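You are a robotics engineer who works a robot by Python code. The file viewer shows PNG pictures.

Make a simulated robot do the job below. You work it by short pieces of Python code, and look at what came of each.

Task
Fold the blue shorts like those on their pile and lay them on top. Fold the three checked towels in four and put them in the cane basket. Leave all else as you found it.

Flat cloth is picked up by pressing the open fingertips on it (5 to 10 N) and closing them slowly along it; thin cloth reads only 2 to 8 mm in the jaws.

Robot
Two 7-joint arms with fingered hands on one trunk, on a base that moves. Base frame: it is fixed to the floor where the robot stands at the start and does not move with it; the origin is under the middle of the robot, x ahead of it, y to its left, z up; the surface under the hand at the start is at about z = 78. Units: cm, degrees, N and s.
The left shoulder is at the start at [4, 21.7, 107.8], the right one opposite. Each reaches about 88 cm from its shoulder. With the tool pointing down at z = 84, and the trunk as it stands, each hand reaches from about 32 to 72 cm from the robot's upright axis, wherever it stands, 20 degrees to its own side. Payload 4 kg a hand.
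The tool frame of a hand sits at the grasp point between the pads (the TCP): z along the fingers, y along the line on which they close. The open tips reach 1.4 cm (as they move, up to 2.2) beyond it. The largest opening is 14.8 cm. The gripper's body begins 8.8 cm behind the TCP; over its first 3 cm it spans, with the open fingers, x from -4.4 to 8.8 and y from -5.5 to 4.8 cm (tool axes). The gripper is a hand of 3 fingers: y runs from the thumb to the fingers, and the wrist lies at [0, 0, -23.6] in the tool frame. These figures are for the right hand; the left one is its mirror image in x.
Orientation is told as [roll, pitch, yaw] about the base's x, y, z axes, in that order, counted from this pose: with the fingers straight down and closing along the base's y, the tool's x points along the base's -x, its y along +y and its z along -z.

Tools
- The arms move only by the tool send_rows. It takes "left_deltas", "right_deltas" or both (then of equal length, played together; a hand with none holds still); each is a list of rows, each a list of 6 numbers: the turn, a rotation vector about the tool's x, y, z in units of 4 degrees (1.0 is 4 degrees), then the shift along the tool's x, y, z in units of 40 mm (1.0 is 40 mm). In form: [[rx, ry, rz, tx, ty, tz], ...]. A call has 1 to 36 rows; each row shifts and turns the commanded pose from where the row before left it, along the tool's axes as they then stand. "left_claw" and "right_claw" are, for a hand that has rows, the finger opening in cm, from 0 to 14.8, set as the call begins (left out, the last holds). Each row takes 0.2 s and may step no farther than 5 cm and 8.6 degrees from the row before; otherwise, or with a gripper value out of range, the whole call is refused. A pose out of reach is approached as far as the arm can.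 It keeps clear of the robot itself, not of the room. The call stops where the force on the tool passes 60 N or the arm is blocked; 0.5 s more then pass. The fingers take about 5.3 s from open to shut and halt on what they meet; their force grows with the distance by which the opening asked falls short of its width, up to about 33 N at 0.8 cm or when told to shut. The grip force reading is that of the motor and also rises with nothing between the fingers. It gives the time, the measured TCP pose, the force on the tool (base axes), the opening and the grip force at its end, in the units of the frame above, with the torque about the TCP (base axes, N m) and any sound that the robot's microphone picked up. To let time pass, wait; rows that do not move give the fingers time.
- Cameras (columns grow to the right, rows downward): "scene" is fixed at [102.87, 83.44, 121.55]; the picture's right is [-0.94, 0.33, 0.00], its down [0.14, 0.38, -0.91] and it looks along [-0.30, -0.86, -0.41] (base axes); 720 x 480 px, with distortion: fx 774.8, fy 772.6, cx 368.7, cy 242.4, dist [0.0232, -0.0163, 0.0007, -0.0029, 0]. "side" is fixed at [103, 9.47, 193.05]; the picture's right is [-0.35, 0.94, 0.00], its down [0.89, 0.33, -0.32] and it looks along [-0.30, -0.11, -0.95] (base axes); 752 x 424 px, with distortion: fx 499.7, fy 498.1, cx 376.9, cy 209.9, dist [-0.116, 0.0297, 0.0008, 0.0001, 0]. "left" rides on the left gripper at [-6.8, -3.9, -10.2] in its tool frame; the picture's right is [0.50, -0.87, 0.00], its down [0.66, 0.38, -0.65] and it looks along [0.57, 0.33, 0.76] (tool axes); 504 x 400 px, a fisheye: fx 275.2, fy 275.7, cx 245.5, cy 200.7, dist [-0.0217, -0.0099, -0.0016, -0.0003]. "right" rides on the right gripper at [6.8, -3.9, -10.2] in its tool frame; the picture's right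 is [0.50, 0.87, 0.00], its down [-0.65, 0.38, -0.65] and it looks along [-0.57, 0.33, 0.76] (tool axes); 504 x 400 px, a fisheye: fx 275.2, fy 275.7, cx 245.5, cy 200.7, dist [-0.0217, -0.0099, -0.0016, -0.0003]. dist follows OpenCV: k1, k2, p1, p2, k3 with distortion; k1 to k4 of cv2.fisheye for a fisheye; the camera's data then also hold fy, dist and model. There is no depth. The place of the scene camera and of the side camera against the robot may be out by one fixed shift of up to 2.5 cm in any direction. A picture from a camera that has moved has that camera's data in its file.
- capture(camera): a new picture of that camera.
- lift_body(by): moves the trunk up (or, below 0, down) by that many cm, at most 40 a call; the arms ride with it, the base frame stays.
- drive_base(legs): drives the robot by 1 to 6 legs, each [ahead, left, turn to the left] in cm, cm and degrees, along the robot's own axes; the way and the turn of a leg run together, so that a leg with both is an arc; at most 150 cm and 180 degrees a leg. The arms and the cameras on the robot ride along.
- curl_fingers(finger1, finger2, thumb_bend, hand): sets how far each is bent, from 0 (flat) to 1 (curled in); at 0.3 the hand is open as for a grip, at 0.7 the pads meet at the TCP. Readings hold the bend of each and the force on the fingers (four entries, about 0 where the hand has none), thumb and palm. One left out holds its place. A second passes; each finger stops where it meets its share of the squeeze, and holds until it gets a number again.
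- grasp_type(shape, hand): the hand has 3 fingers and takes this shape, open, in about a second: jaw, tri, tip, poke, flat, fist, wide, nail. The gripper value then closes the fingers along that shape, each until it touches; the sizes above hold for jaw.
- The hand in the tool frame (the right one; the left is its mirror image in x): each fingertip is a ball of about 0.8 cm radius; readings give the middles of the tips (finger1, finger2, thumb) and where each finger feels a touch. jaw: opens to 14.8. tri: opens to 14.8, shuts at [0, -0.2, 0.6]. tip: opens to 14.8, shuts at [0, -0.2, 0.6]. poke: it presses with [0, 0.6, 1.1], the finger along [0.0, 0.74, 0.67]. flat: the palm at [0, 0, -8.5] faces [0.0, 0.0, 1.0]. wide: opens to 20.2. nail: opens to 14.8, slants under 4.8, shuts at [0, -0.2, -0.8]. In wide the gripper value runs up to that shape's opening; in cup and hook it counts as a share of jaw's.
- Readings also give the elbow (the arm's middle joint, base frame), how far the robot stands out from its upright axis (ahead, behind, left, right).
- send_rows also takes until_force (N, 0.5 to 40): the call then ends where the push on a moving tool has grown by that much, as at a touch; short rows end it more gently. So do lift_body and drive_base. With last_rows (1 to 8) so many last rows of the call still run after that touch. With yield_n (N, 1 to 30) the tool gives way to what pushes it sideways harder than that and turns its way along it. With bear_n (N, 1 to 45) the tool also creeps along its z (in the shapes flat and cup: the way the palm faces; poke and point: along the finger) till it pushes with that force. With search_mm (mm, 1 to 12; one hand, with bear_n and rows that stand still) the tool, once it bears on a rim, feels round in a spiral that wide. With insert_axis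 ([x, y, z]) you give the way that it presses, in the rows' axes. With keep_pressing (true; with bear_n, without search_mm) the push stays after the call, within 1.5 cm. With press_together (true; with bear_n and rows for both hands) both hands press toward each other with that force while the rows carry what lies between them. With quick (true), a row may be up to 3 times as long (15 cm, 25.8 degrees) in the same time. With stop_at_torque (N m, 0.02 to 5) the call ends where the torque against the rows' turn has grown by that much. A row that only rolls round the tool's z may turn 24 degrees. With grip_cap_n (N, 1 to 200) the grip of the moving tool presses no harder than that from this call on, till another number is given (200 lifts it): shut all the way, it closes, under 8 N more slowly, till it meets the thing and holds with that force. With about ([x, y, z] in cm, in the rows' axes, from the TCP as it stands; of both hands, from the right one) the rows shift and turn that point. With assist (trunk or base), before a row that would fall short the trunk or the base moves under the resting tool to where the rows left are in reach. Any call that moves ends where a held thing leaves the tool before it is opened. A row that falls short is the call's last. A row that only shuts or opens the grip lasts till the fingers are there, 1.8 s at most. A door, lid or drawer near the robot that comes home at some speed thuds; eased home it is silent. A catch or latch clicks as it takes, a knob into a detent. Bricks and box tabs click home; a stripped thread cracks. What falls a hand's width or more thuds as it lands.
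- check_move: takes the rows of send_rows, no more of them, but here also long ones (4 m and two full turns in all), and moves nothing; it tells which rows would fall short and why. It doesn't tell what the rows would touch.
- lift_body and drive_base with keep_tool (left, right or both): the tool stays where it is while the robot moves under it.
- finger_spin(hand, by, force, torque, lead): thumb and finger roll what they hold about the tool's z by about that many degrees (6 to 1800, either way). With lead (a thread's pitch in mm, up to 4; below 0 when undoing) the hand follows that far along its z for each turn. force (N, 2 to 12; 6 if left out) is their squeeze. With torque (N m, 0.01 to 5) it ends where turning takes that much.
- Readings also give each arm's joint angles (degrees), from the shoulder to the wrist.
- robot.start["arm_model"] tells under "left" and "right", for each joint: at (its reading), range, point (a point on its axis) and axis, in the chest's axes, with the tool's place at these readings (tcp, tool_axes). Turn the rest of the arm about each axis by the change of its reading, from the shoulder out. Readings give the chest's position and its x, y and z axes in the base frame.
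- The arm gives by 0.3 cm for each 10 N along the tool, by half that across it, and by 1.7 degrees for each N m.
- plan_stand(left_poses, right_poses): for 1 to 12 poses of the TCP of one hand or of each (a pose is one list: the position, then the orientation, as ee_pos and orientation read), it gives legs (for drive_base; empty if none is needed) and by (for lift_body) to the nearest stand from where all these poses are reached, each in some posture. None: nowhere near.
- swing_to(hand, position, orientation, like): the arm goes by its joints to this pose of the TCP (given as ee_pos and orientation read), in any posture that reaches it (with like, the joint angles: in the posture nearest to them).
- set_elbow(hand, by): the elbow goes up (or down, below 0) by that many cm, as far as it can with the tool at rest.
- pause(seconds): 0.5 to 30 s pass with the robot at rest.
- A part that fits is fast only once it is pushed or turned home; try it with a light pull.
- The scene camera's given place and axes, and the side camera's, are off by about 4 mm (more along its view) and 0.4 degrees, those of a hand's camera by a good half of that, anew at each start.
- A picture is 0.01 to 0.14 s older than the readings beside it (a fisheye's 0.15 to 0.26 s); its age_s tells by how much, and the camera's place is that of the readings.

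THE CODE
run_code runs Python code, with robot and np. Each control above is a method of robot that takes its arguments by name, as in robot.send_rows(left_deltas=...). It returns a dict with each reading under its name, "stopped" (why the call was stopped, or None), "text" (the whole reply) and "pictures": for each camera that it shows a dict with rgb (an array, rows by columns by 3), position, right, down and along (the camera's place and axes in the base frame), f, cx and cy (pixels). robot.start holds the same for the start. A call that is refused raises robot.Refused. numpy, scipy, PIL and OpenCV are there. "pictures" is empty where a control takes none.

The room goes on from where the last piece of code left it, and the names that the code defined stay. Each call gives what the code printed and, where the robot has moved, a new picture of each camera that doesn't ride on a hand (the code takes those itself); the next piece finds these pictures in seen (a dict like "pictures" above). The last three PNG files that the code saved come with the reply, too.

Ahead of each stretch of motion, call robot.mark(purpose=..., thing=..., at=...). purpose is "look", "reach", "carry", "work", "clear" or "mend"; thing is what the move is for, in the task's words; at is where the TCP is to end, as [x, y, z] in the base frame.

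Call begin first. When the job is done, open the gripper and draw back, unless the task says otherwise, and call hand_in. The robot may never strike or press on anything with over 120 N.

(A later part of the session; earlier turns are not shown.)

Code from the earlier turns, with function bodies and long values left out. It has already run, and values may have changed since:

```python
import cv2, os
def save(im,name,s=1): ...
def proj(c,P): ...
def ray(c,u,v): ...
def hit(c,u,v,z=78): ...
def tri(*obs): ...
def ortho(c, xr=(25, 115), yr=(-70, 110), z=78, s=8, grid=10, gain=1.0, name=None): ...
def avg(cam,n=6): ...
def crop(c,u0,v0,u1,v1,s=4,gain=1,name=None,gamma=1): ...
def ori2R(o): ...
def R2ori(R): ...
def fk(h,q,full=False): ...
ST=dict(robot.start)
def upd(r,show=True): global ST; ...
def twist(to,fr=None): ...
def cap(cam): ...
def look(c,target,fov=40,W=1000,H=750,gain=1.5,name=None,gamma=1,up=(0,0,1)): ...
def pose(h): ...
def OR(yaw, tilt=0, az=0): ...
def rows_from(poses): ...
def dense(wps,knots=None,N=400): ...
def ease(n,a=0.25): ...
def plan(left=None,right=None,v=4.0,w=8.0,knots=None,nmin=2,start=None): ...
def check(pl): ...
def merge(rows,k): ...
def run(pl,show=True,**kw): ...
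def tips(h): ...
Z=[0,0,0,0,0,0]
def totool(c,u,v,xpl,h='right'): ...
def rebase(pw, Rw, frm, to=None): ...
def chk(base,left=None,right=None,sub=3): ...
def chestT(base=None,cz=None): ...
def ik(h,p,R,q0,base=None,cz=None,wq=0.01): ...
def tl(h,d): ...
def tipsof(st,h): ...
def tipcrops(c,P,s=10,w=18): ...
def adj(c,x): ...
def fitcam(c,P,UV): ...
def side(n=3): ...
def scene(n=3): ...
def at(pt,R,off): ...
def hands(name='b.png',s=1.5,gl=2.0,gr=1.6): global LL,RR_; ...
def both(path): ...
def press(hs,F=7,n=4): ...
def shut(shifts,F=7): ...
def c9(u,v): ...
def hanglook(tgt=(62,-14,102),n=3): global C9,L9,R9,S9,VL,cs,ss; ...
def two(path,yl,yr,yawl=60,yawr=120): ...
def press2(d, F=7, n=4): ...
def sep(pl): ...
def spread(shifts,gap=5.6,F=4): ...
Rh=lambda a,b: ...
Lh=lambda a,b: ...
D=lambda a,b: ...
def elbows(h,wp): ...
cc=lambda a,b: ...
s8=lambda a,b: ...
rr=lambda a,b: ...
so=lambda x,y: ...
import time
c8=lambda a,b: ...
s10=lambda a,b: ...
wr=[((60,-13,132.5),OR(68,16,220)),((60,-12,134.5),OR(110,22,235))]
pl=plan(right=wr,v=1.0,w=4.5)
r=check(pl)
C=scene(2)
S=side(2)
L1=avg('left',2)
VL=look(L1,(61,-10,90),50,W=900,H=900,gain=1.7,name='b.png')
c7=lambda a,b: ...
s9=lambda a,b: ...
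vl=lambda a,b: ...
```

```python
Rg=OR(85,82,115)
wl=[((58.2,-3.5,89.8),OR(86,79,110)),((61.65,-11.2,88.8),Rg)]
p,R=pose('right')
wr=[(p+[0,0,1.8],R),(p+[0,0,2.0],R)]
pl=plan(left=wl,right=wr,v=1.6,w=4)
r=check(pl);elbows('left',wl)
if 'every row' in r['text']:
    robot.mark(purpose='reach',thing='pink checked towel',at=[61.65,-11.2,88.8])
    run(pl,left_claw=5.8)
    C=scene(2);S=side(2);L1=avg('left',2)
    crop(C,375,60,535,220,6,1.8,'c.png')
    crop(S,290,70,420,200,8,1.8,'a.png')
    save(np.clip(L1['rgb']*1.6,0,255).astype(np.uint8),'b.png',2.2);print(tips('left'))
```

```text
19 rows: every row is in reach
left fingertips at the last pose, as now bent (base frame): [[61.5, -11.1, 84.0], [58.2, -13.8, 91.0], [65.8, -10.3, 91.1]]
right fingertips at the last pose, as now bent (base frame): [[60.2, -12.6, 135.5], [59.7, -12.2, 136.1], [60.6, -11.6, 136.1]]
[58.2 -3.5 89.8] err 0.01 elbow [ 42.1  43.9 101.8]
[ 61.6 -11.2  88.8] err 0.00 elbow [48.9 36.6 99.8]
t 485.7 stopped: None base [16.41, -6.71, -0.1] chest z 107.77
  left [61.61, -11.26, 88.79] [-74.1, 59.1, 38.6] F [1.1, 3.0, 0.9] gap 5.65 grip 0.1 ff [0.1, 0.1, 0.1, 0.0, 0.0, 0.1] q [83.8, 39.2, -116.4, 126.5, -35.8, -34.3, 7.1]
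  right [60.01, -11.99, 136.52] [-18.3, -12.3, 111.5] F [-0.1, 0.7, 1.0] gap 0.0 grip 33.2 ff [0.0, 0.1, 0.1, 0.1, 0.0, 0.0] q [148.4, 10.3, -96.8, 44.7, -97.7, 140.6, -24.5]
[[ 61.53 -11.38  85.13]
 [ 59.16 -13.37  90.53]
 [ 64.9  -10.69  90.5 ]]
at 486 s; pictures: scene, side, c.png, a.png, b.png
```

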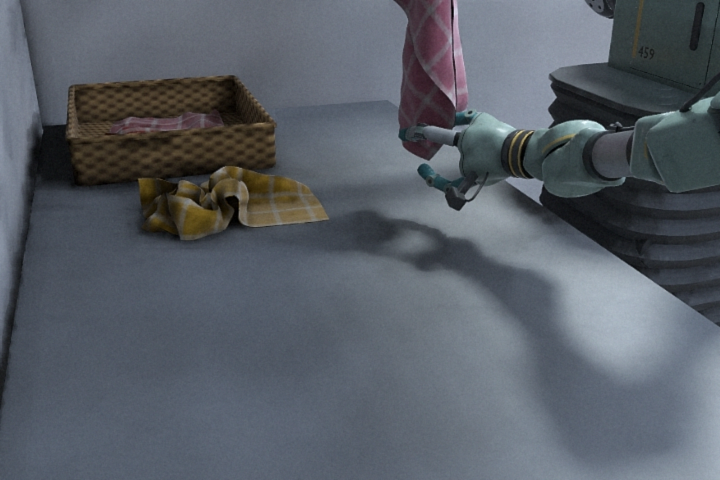

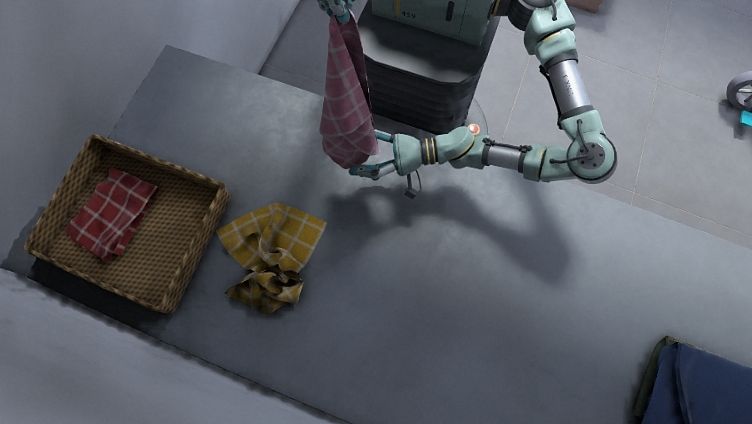

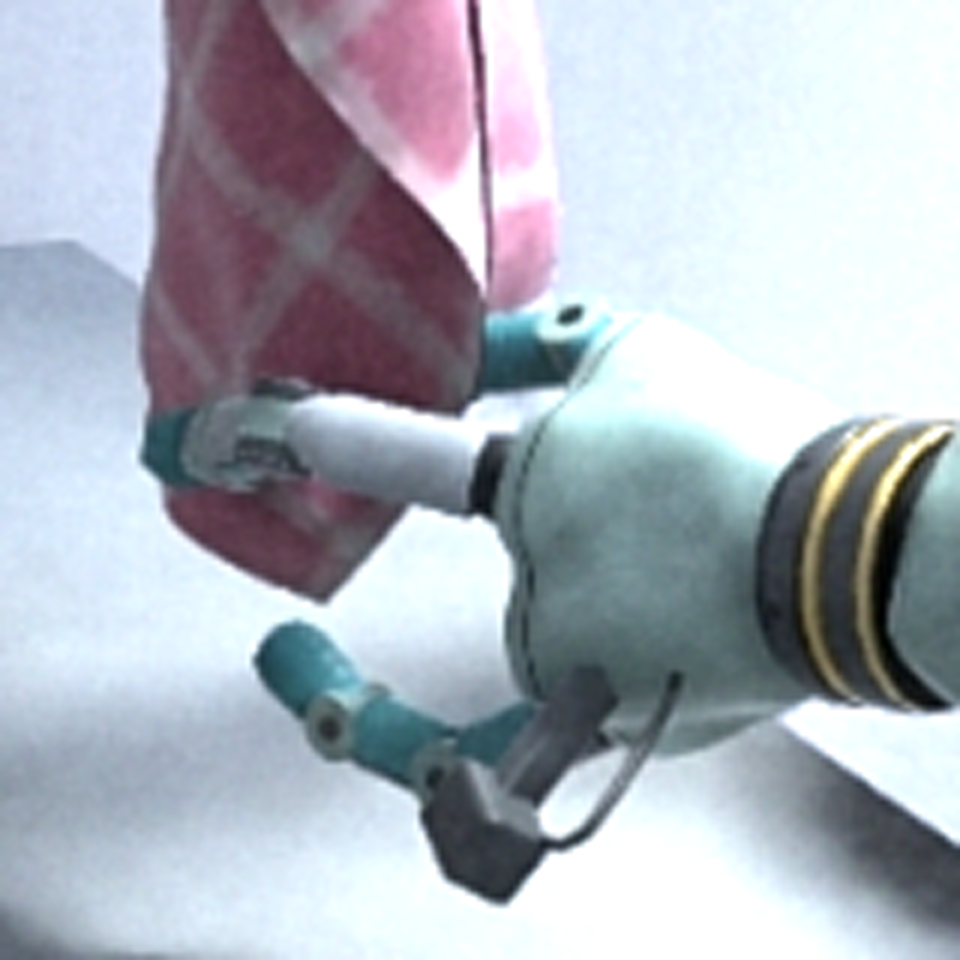

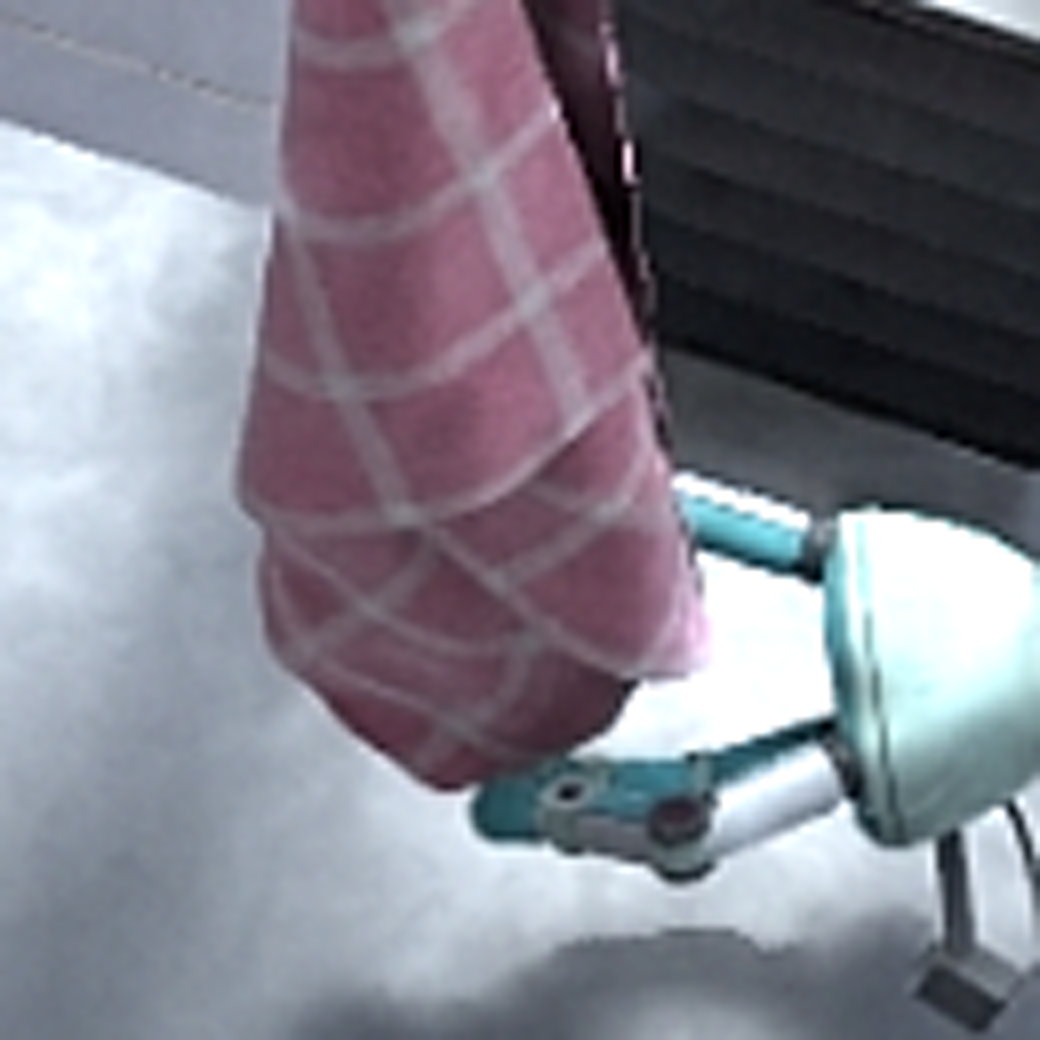

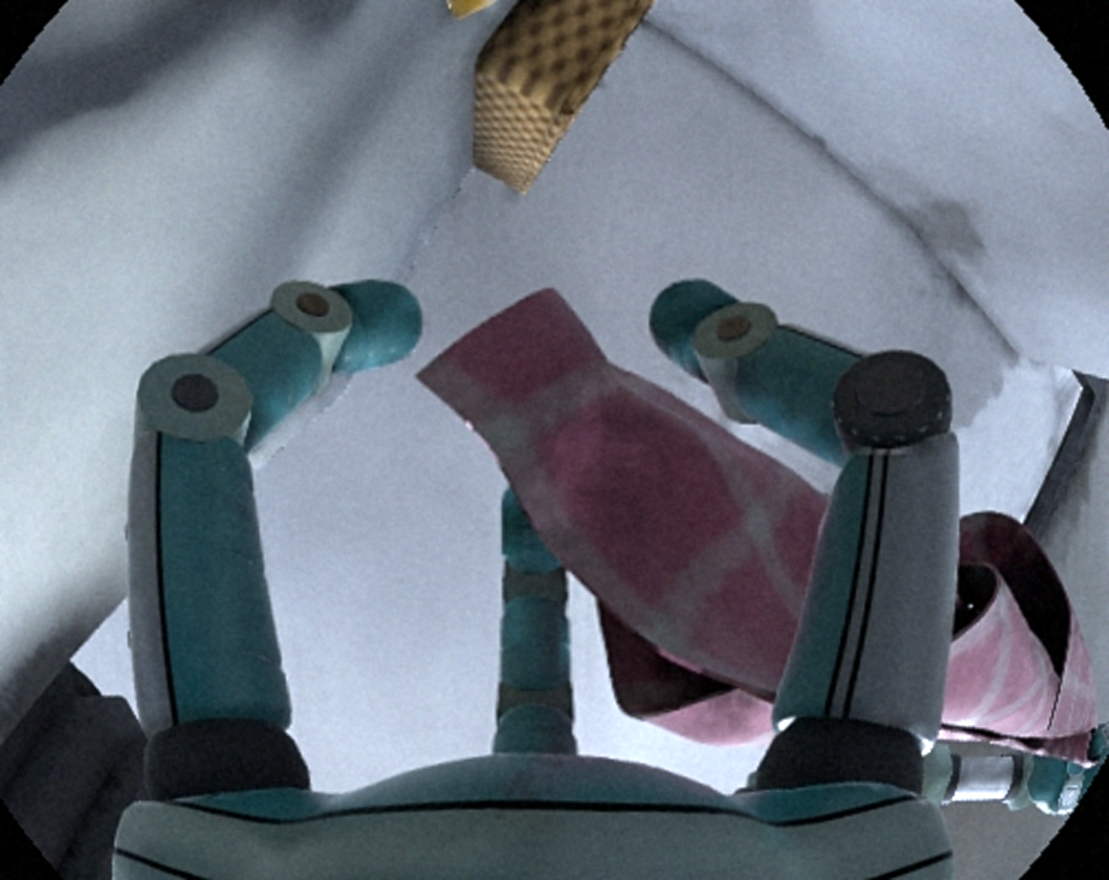

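```python
robot.mark(purpose='reach',thing='pink checked towel',at=[61.7,-11.5,89.3])
r=upd(robot.send_rows(left_deltas=[tl('left',(0.02,-0.04,0.08))]*6+[Z]*6,left_claw=0))
print(ST['left_fingertips'])
C=scene(2);L1=avg('left',2)
crop(C,375,60,535,220,6,1.8,'c.png')
save(np.clip(L1['rgb']*1.6,0,255).astype(np.uint8),'b.png',2.2)
```

```text
t 490.5 stopped: None base [16.41, -6.71, -0.1] chest z 107.77
  left [61.69, -11.51, 89.26] [-74.0, 59.1, 38.6] F [1.1, 2.9, 0.5] gap 0.0 grip 32.1 ff [0.0, 0.1, 0.1, 0.1, 0.0, 0.0] q [84.6, 38.7, -116.4, 126.7, -34.5, -34.5, 6.8]
  right [60.0, -11.98, 136.53] [-18.3, -12.3, 111.5] F [0.1, 0.9, 0.8] gap 0.0 grip 32.9 ff [0.0, 0.1, 0.1, 0.0, 0.1, 0.0] q [148.4, 10.3, -96.8, 44.7, -97.7, 140.6, -24.5]
[[-0.6, 0.43, 0.81], [0.8, 0.4, 0.7], [0.04, -0.86, 0.77]]
at 491 s; pictures: scene, side, c.png, b.png
```

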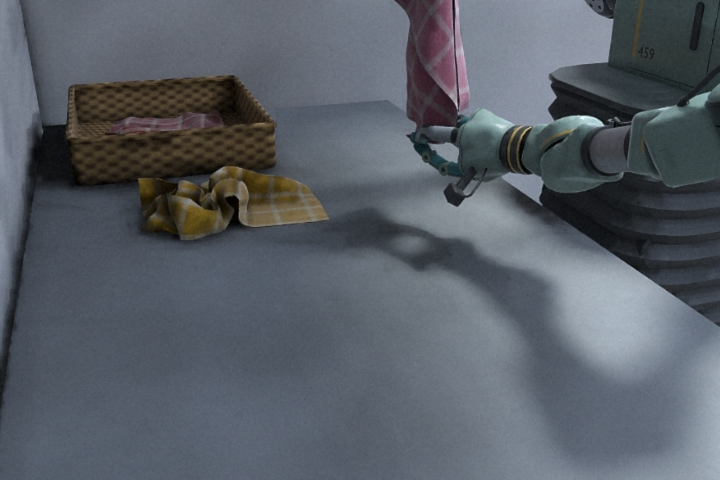

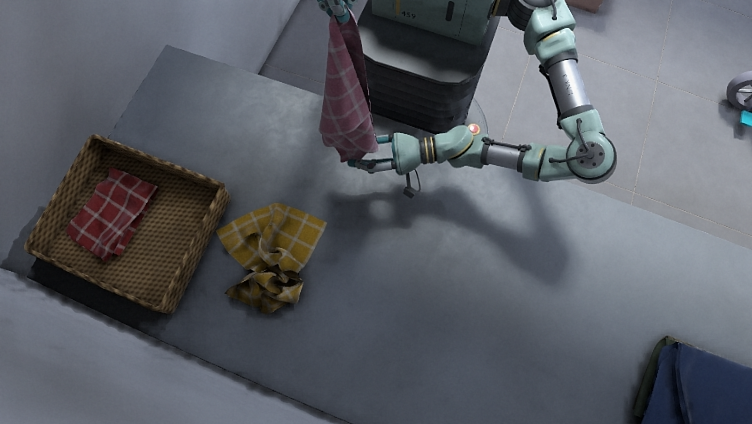

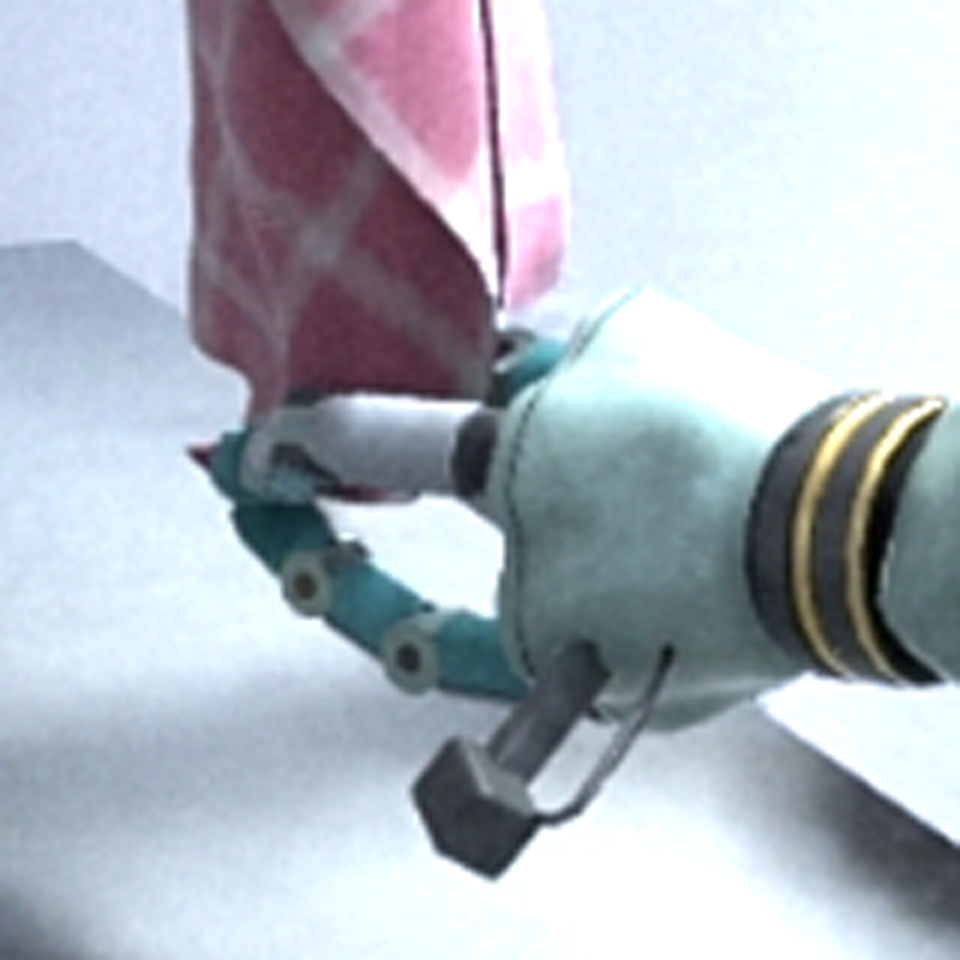

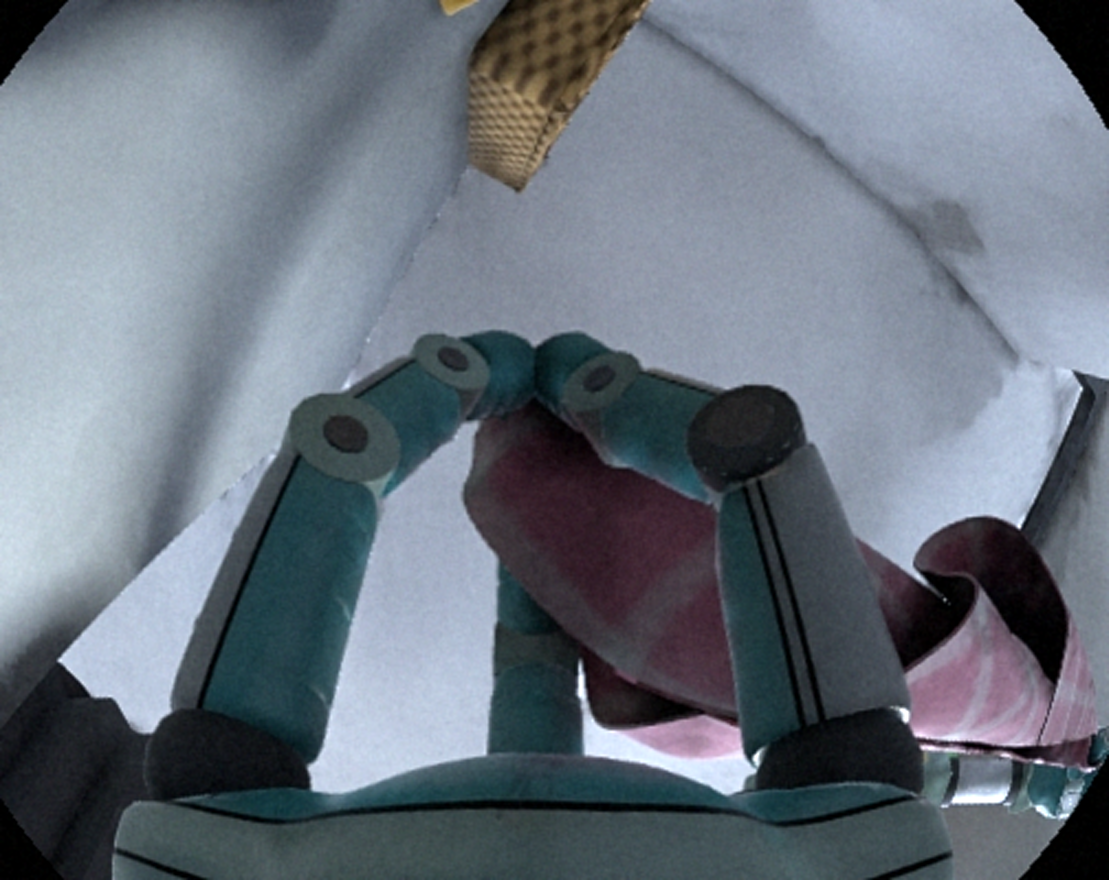

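```python
wr=[((60,-12,133),OR(108,24,245)),((60,-12,121),OR(102,25,260)),((60,-12,108),OR(96,22,270))]
wl=[((61,10.3,94.2),OR(78,58,105)),((60,27,98.5),OR(70,34,95)),((60,34,108),OR(64,12,90))]
pl=plan(left=wl,right=wr,v=2.6,w=5)
r=check(pl);print(sep(pl).round(1))
if 'every row' in r['text'] and sep(pl).max()<47.4:
    robot.mark(purpose='work',thing='pink checked towel',at=[60,34,108])
    run(pl)
    C=scene(1);S=side(1);hands()
```

```text
27 rows: every row is in reach
left fingertips at the last pose, as now bent (base frame): [[59.8, 34.6, 107.0], [59.2, 33.4, 107.2], [60.6, 33.6, 107.3]]
right fingertips at the last pose, as now bent (base frame): [[59.8, -12.5, 106.9], [59.5, -12.1, 107.6], [60.5, -11.6, 107.4]]
[46.9 46.3 45.4 44.4 43.2 41.8 40.6 39.6 38.8 38.1 37.7 37.5 37.6 38.  38.6 39.5 40.4 41.3 42.1 42.8 43.4 44.  44.5 45.  45.5 45.8 46. ]
t 496.5 stopped: None base [16.41, -6.71, -0.1] chest z 107.81
  left [59.83, 34.16, 107.88] [-5.4, 10.9, 63.6] F [0.2, -0.2, -0.2] gap 0.0 grip 33.2 ff [0.0, 0.0, 0.0, 0.0, 0.1, 0.0] q [143.1, 61.1, -124.5, 85.4, -100.5, 125.9, -48.0]
  right [59.99, -11.97, 107.98] [-2.4, -21.9, 96.7] F [-1.0, 1.6, 0.7] gap 0.0 grip 33.0 ff [0.1, 0.0, 0.0, 0.0, 0.0, 0.0] q [110.7, 31.7, -77.1, 101.7, -95.0, 105.5, 37.1]
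at 497 s; pictures: scene, side, b.png
```

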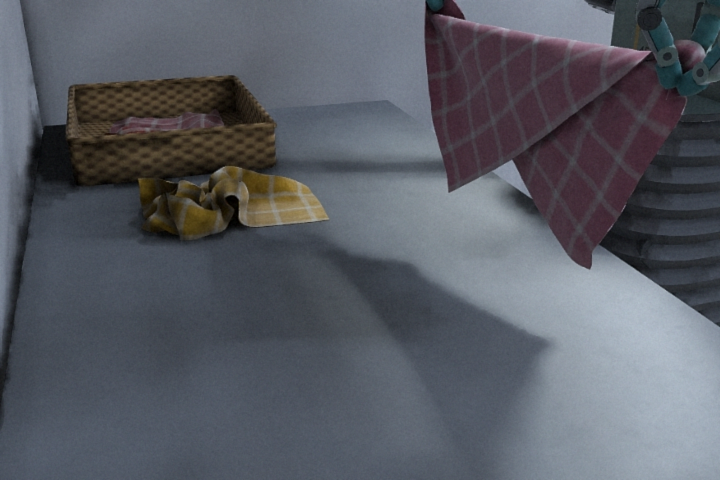

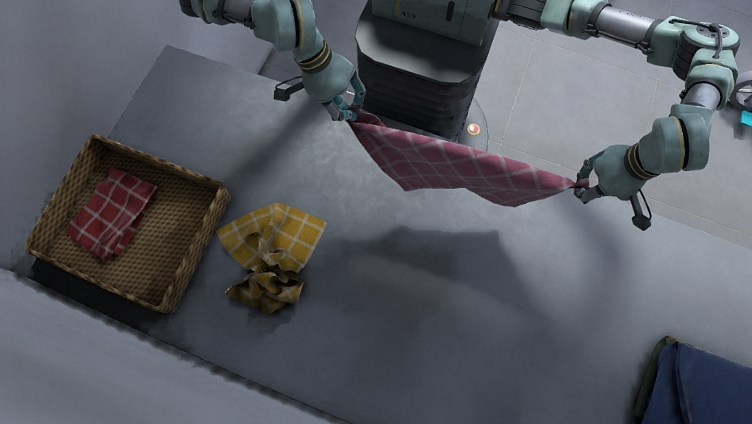

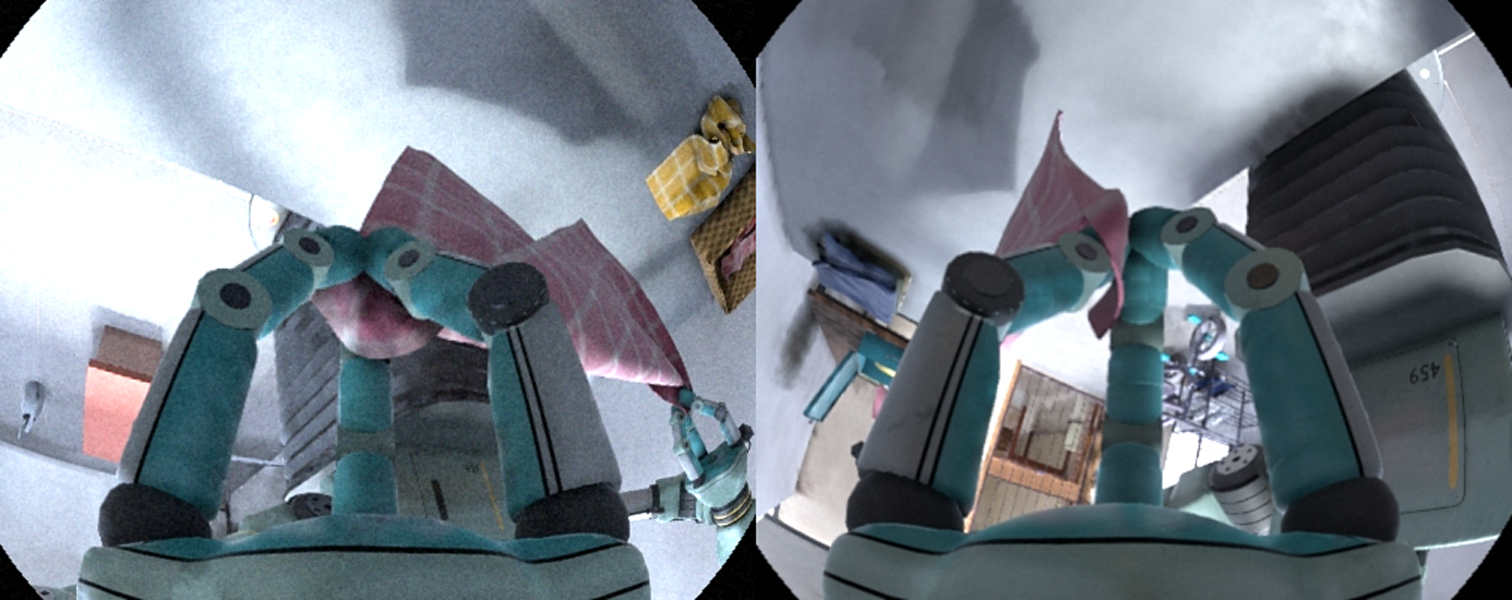

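```python
wr=[((61,-11.5,102.5),OR(96,20,270)),((65.5,-10.8,96.5),OR(94,18,265)),((71,-9.8,91),OR(92,16,255)),((75.5,-9,87),OR(90,15,245))]
wl=[((61,34.5,102.5),OR(64,11,90)),((66,35.2,96.3),OR(64,9,100)),((73,36,89),OR(64,8,120)),((80,36.3,82.2),OR(64,8,140))]
pl=plan(left=wl,right=wr,v=2.0,w=5)
r=check(pl);print(sep(pl).round(1))
if 'every row' in r['text'] and sep(pl).max()<47:
    robot.mark(purpose='work',thing='pink checked towel',at=[80,36.3,82.2])
    run(pl)
    C=scene(2);S=side(3);hands()
    ortho(S,(45,95),(-20,50),z=78.2,s=14,grid=5,gain=1.8,name='a.png')
```

```text
22 rows: every row is in reach
left fingertips at the last pose, as now bent (base frame): [[80.1, 36.9, 81.4], [79.5, 35.7, 81.5], [80.9, 35.8, 81.7]]
right fingertips at the last pose, as now bent (base frame): [[75.4, -9.7, 86.1], [75.1, -9.1, 86.7], [76.1, -8.8, 86.5]]
[46.1 46.1 46.1 46.1 46.1 46.1 46.2 46.2 46.3 46.3 46.4 46.4 46.4 46.3 46.3 46.2 46.1 46.  45.9 45.9 45.8 45.8]
t 502.2 stopped: None base [16.41, -6.71, -0.1] chest z 107.81
  left [80.09, 36.28, 82.18] [-7.8, 2.2, 63.6] F [0.9, 0.0, -0.4] gap 0.0 grip 32.8 ff [0.0, 0.0, 0.0, 0.0, 0.0, 0.0] q [96.7, 41.1, -114.1, 46.0, -92.5, 86.9, -50.7]
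  right [75.55, -9.07, 87.04] [-6.6, -13.5, 90.8] F [-0.6, 1.2, 0.7] gap 0.0 grip 33.3 ff [0.1, 0.0, 0.0, 0.0, 0.1, 0.0] q [93.4, 18.2, -91.5, 78.2, -112.1, 89.4, 33.5]
at 502 s; pictures: scene, side, b.png, a.png
```

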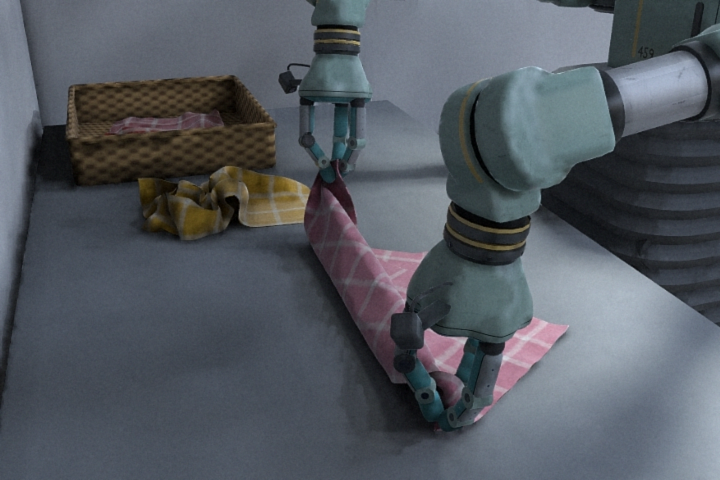

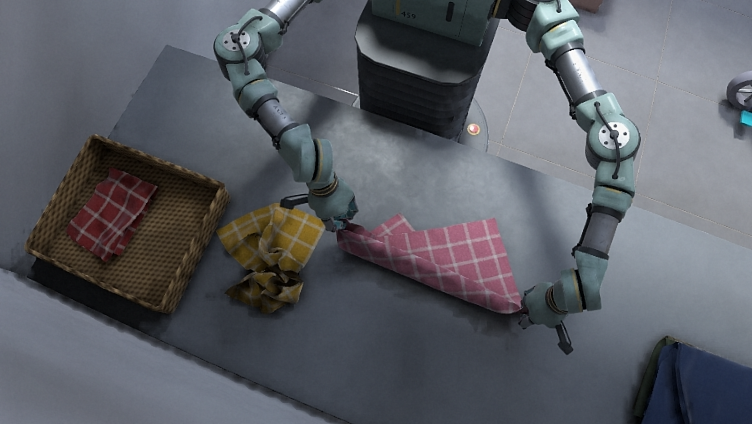

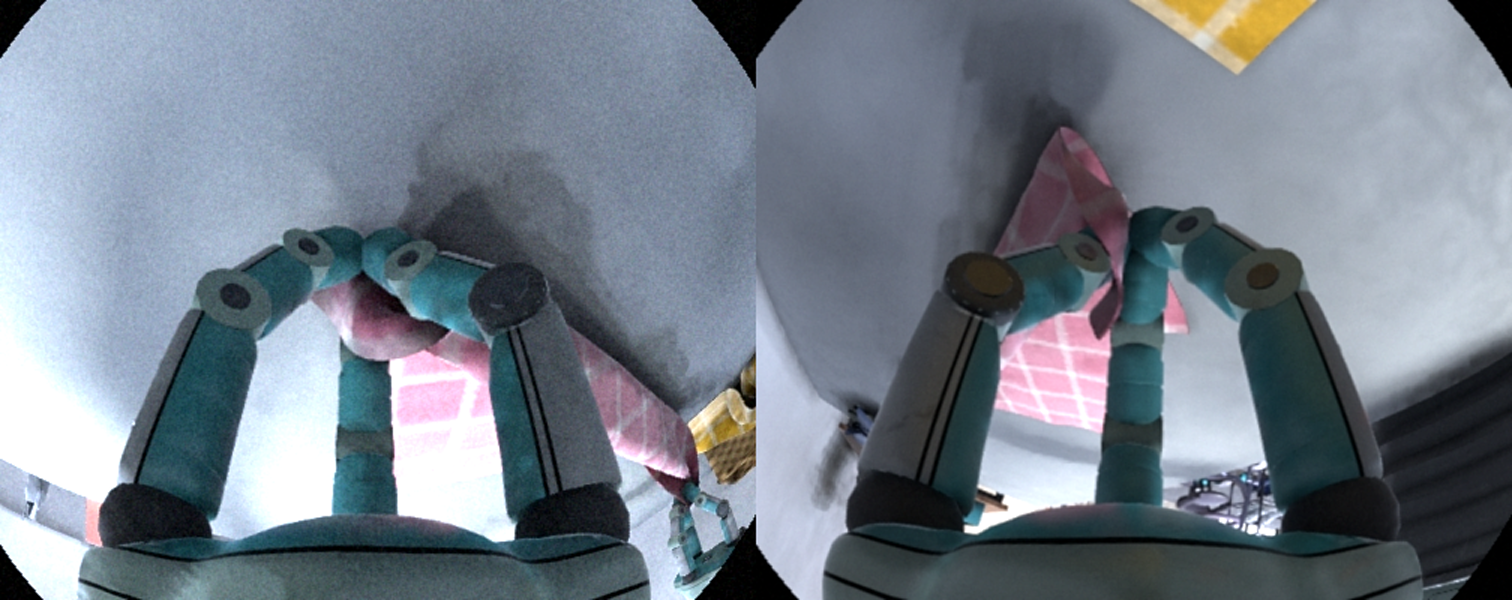

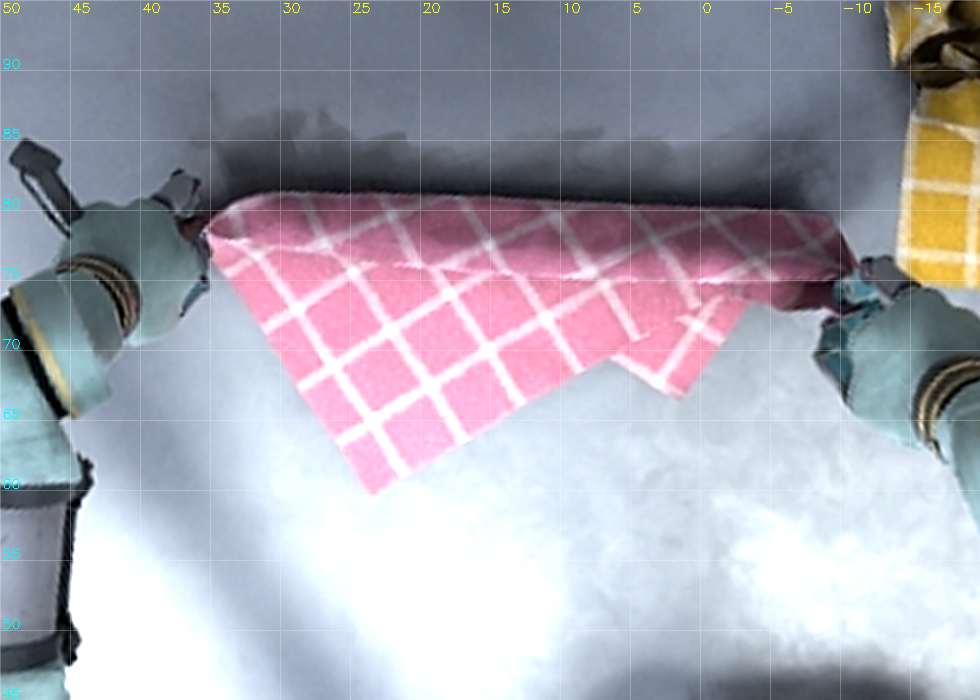

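```python
robot.mark(purpose='clear',thing='pink checked towel',at=[80.5,39.5,82])
r=upd(robot.send_rows(left_deltas=[Z]*3+[tl('left',(0.05,0.45,-0.05))]*7,left_claw=5.6))
L1=cap('left');S=side(2)
save(np.clip(L1['rgb']*1.6,0,255).astype(np.uint8),'b.png',2)
ortho(S,(45,95),(-20,50),z=78.2,s=14,grid=5,gain=1.5,name='a.png')
```

```text
t 506.2 stopped: None base [16.41, -6.71, -0.1] chest z 107.81
  left [80.42, 39.46, 81.93] [-7.8, 2.1, 63.7] F [0.2, 0.3, -0.6] gap 5.71 grip 0.0 ff [0.0, 0.0, 0.0, 0.0, 0.0, 0.0] q [94.5, 39.1, -113.9, 34.8, -90.9, 89.8, -60.6]
  right [75.54, -9.03, 87.03] [-6.6, -13.5, 90.8] F [-0.8, 0.9, 1.0] gap 0.0 grip 32.9 ff [0.0, 0.0, 0.1, 0.0, 0.1, 0.0] q [93.3, 18.1, -91.5, 78.2, -112.2, 89.4, 33.5]
at 506 s; pictures: scene, side, b.png, a.png
```

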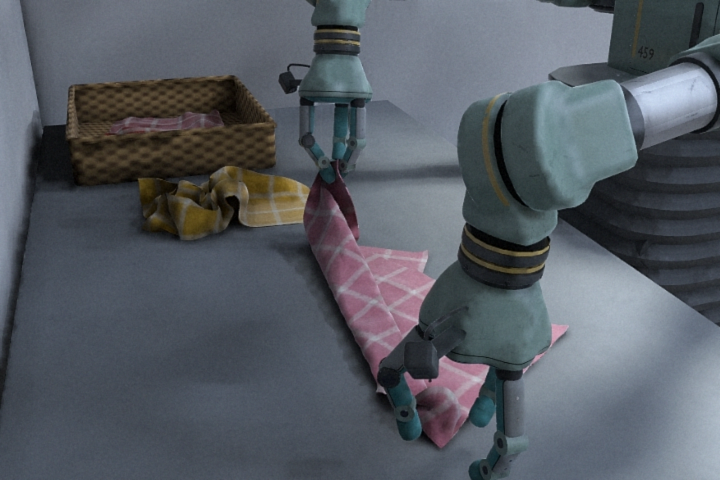

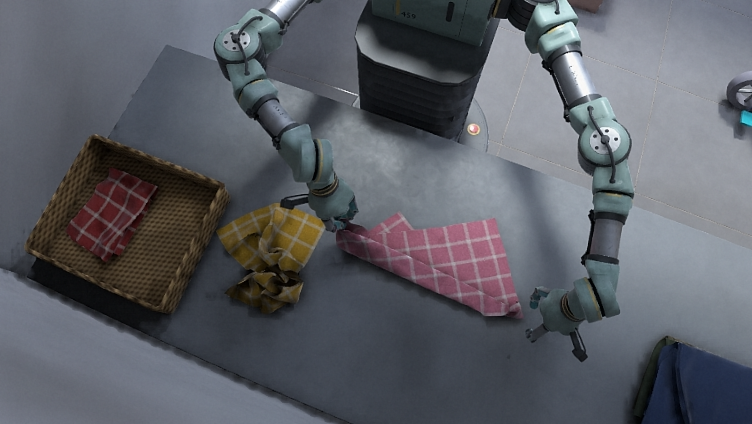

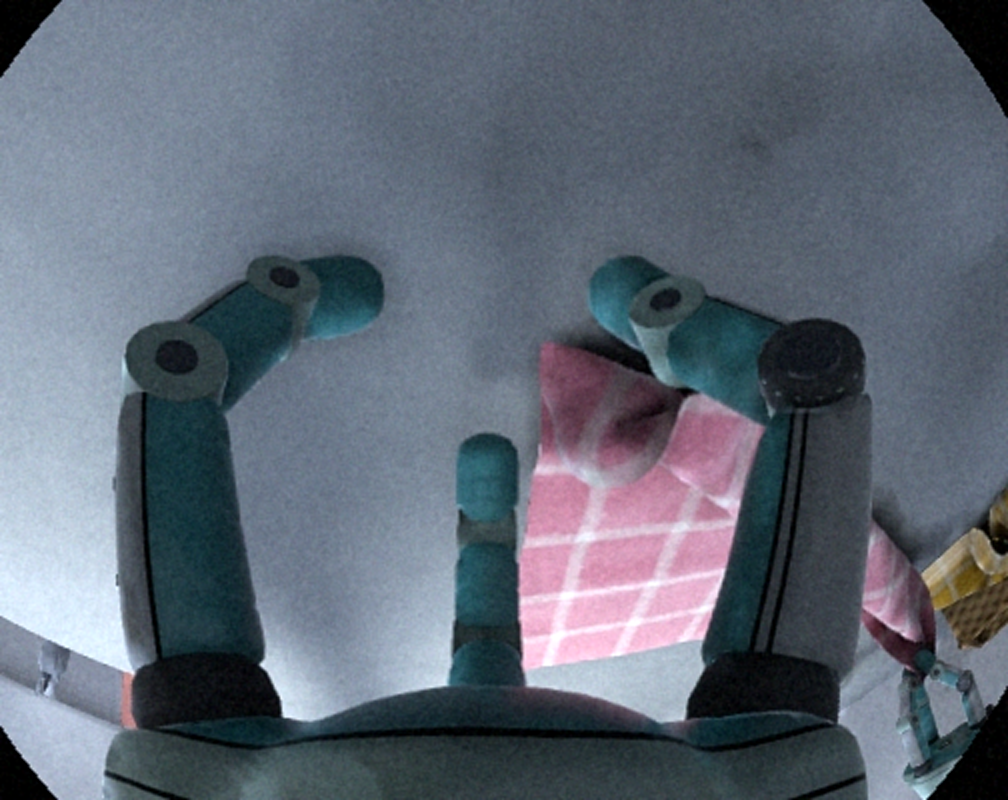

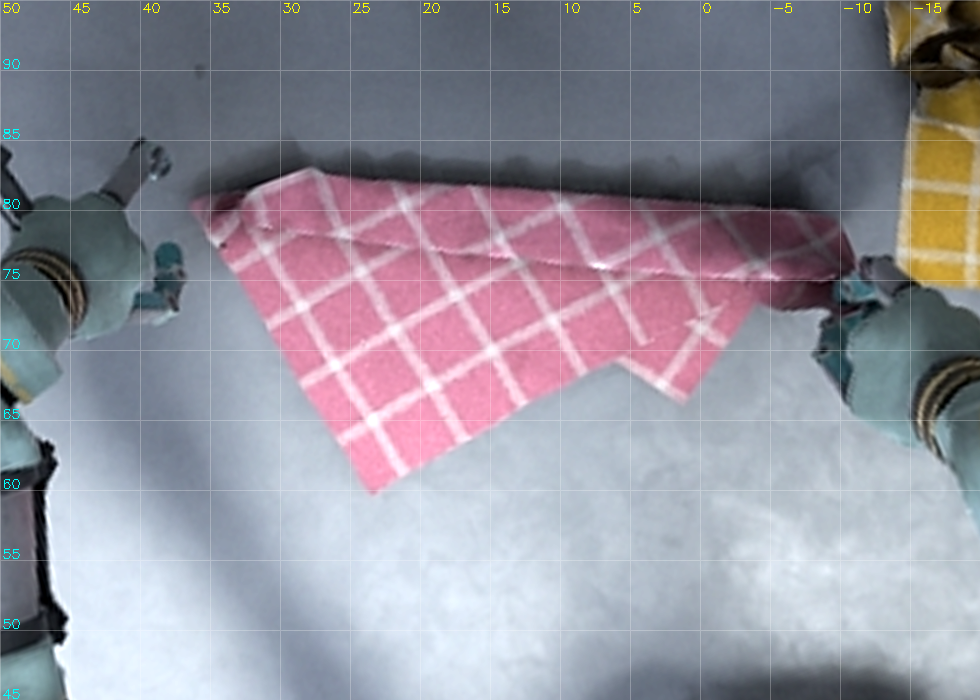

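```python
wl=[((78,38,86),OR(75,6,140)),((70,29,87),OR(108,3,140)),((64.3,22.4,81.7),OR(137))]
pl=plan(left=wl,v=2.8,w=7)
r=check(pl)
if 'every row' in r['text']:
    robot.mark(purpose='reach',thing='pink checked towel',at=[64.3,22.4,79.6])
    run(pl)
    L1=avg('left',2)
    save(np.clip(L1['rgb']*1.2,0,255).astype(np.uint8),'b.png',2)
    im=ortho(L1,(54,76),(11,34),z=78.2,s=36,grid=2,gain=1.2)
    for t in tips('left'): cv2.circle(im,(int((34-t[1])*36),int((76-t[0])*36)),10,(255,255,0),2)
    save(im,'a.png')
```

```text
13 rows: every row is in reach
left fingertips at the last pose, as now bent (base frame): [[60.8, 23.1, 81.0], [65.4, 18.8, 81.0], [66.8, 25.0, 81.1]]
t 510.1 stopped: None base [16.41, -6.71, -0.1] chest z 107.78
  left [64.34, 22.35, 81.59] [-0.2, -0.2, 137.1] F [0.7, 0.2, -0.1] gap 5.71 grip 0.2 ff [0.1, 0.0, 0.0, 0.0, 0.1, 0.0] q [104.9, 50.8, -116.2, 105.3, -110.7, 87.8, 73.1]
  right [75.54, -9.02, 87.02] [-6.6, -13.5, 90.9] F [-1.1, 1.0, 0.7] gap 0.0 grip 32.8 ff [0.1, 0.0, 0.0, 0.0, 0.0, 0.0] q [93.4, 18.0, -91.5, 78.0, -112.2, 89.4, 33.4]
at 510 s; pictures: scene, side, b.png, a.png
```

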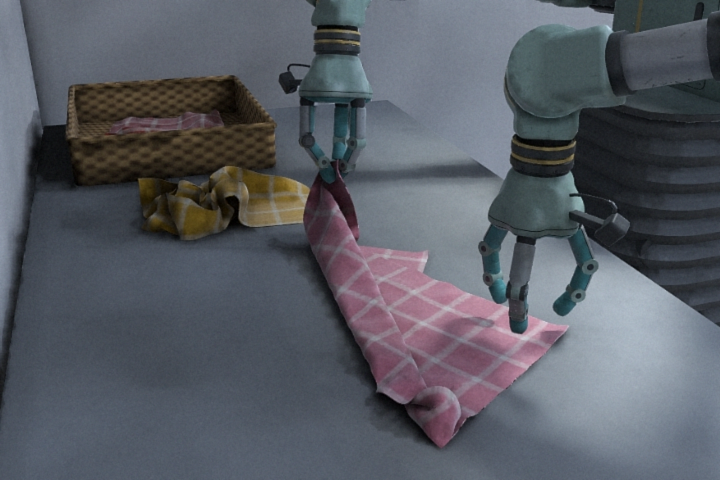

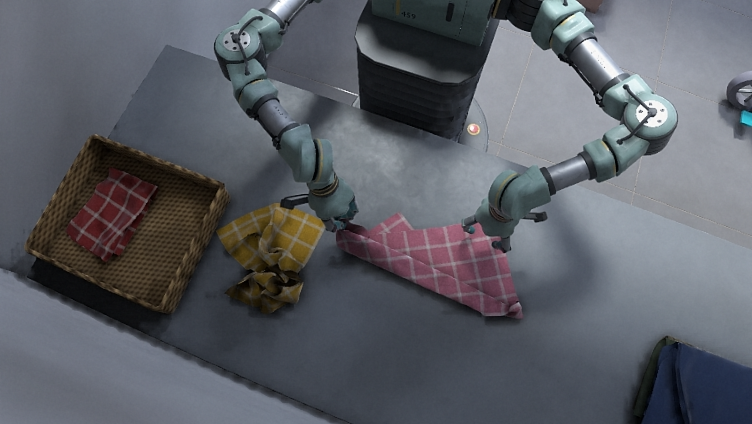

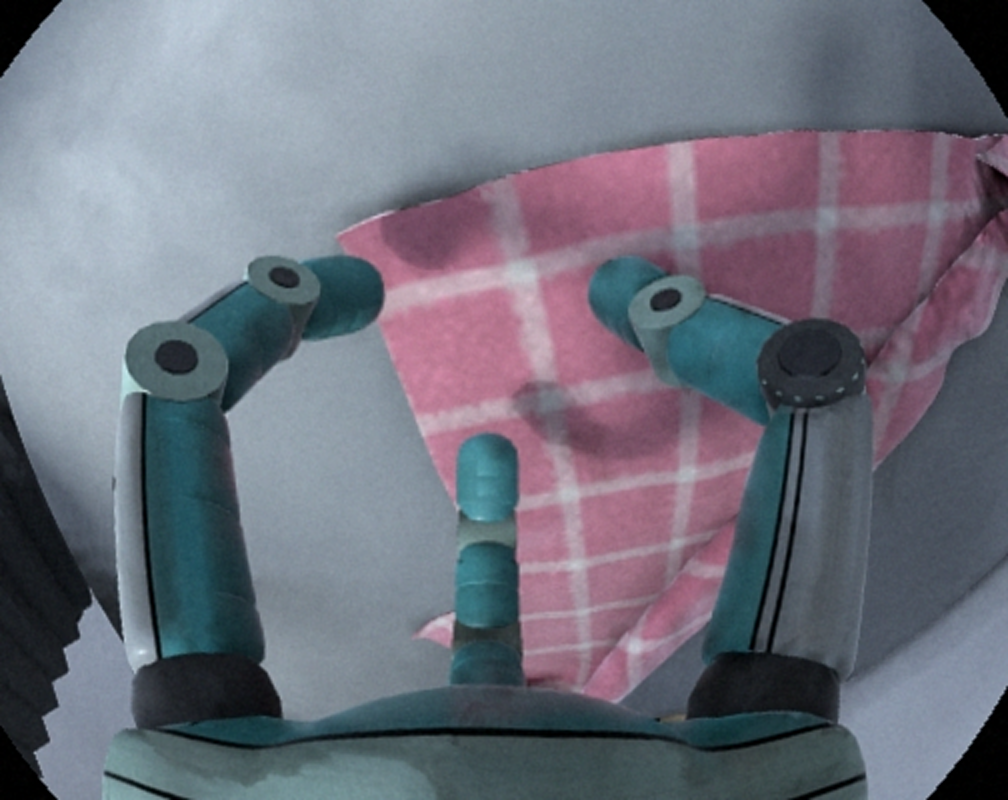

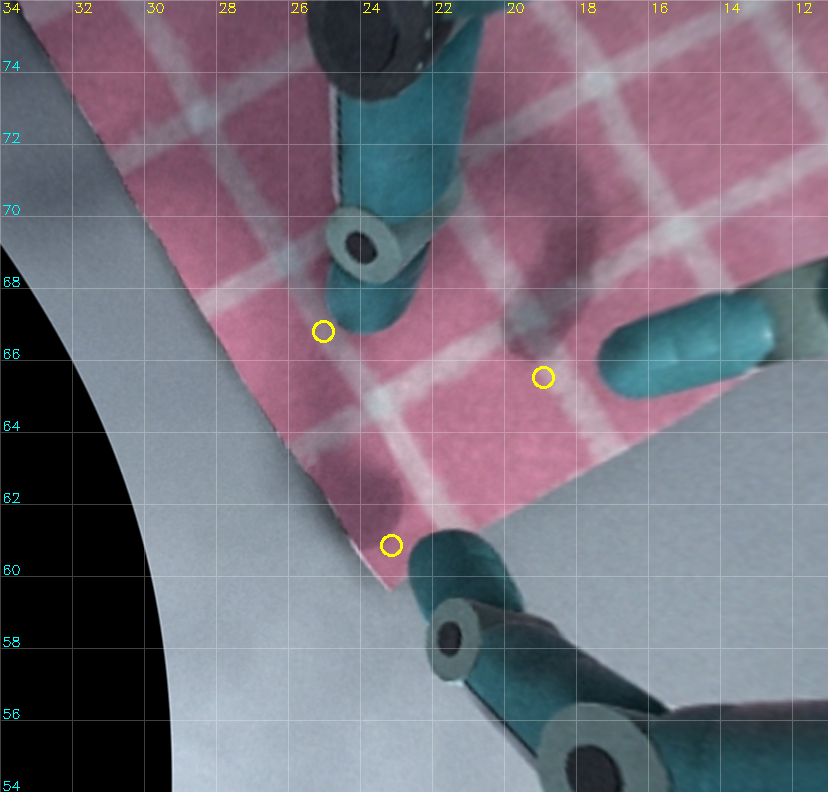

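```python
press2({'left':(0.1,-0.15)},7)
shut({'left':(0,0,0)},7)
L1=avg('left',2);save(np.clip(L1['rgb']*1.3,0,255).astype(np.uint8),'b.png',2)
```

```text
t 511.8 stopped: None base [16.4, -6.71, -0.1] chest z 107.79
  left [64.44, 22.13, 79.53] [0.0, -0.2, 137.1] F [-0.2, 0.2, 8.0] gap 5.78 grip 0.1 ff [0.0, 0.1, 0.0, 0.0, 0.0, 0.0] q [101.9, 50.3, -116.0, 104.4, -111.7, 85.5, 74.1]
  right [75.5, -9.05, 87.02] [-6.6, -13.5, 90.9] F [-0.6, 1.3, 0.5] gap 0.0 grip 33.4 ff [0.0, 0.0, 0.0, 0.0, 0.0, 0.1] q [93.3, 18.0, -91.5, 77.8, -112.1, 89.4, 33.3]
t 517.2 stopped: None base [16.41, -6.71, -0.1] chest z 107.78
  left [64.51, 22.16, 79.53] [-0.3, 0.1, 137.1] F [1.1, 0.2, 6.5] gap 0.05 grip 33.1 ff [0.0, 0.1, 0.0, 0.0, 0.0, 0.1] q [101.9, 50.5, -115.9, 104.7, -112.0, 85.4, 74.4]
  right [75.53, -9.05, 87.03] [-6.6, -13.5, 90.8] F [-0.5, 1.1, 0.7] gap 0.0 grip 32.7 ff [0.1, 0.0, 0.0, 0.1, 0.0, 0.1] q [93.3, 18.0, -91.5, 77.9, -112.1, 89.4, 33.4]
left [[-0.91, 0.67, 0.52], [0.67, 0.55, 0.52], [0.04, -0.47, 0.7]]
at 517 s; pictures: scene, side, b.png
```

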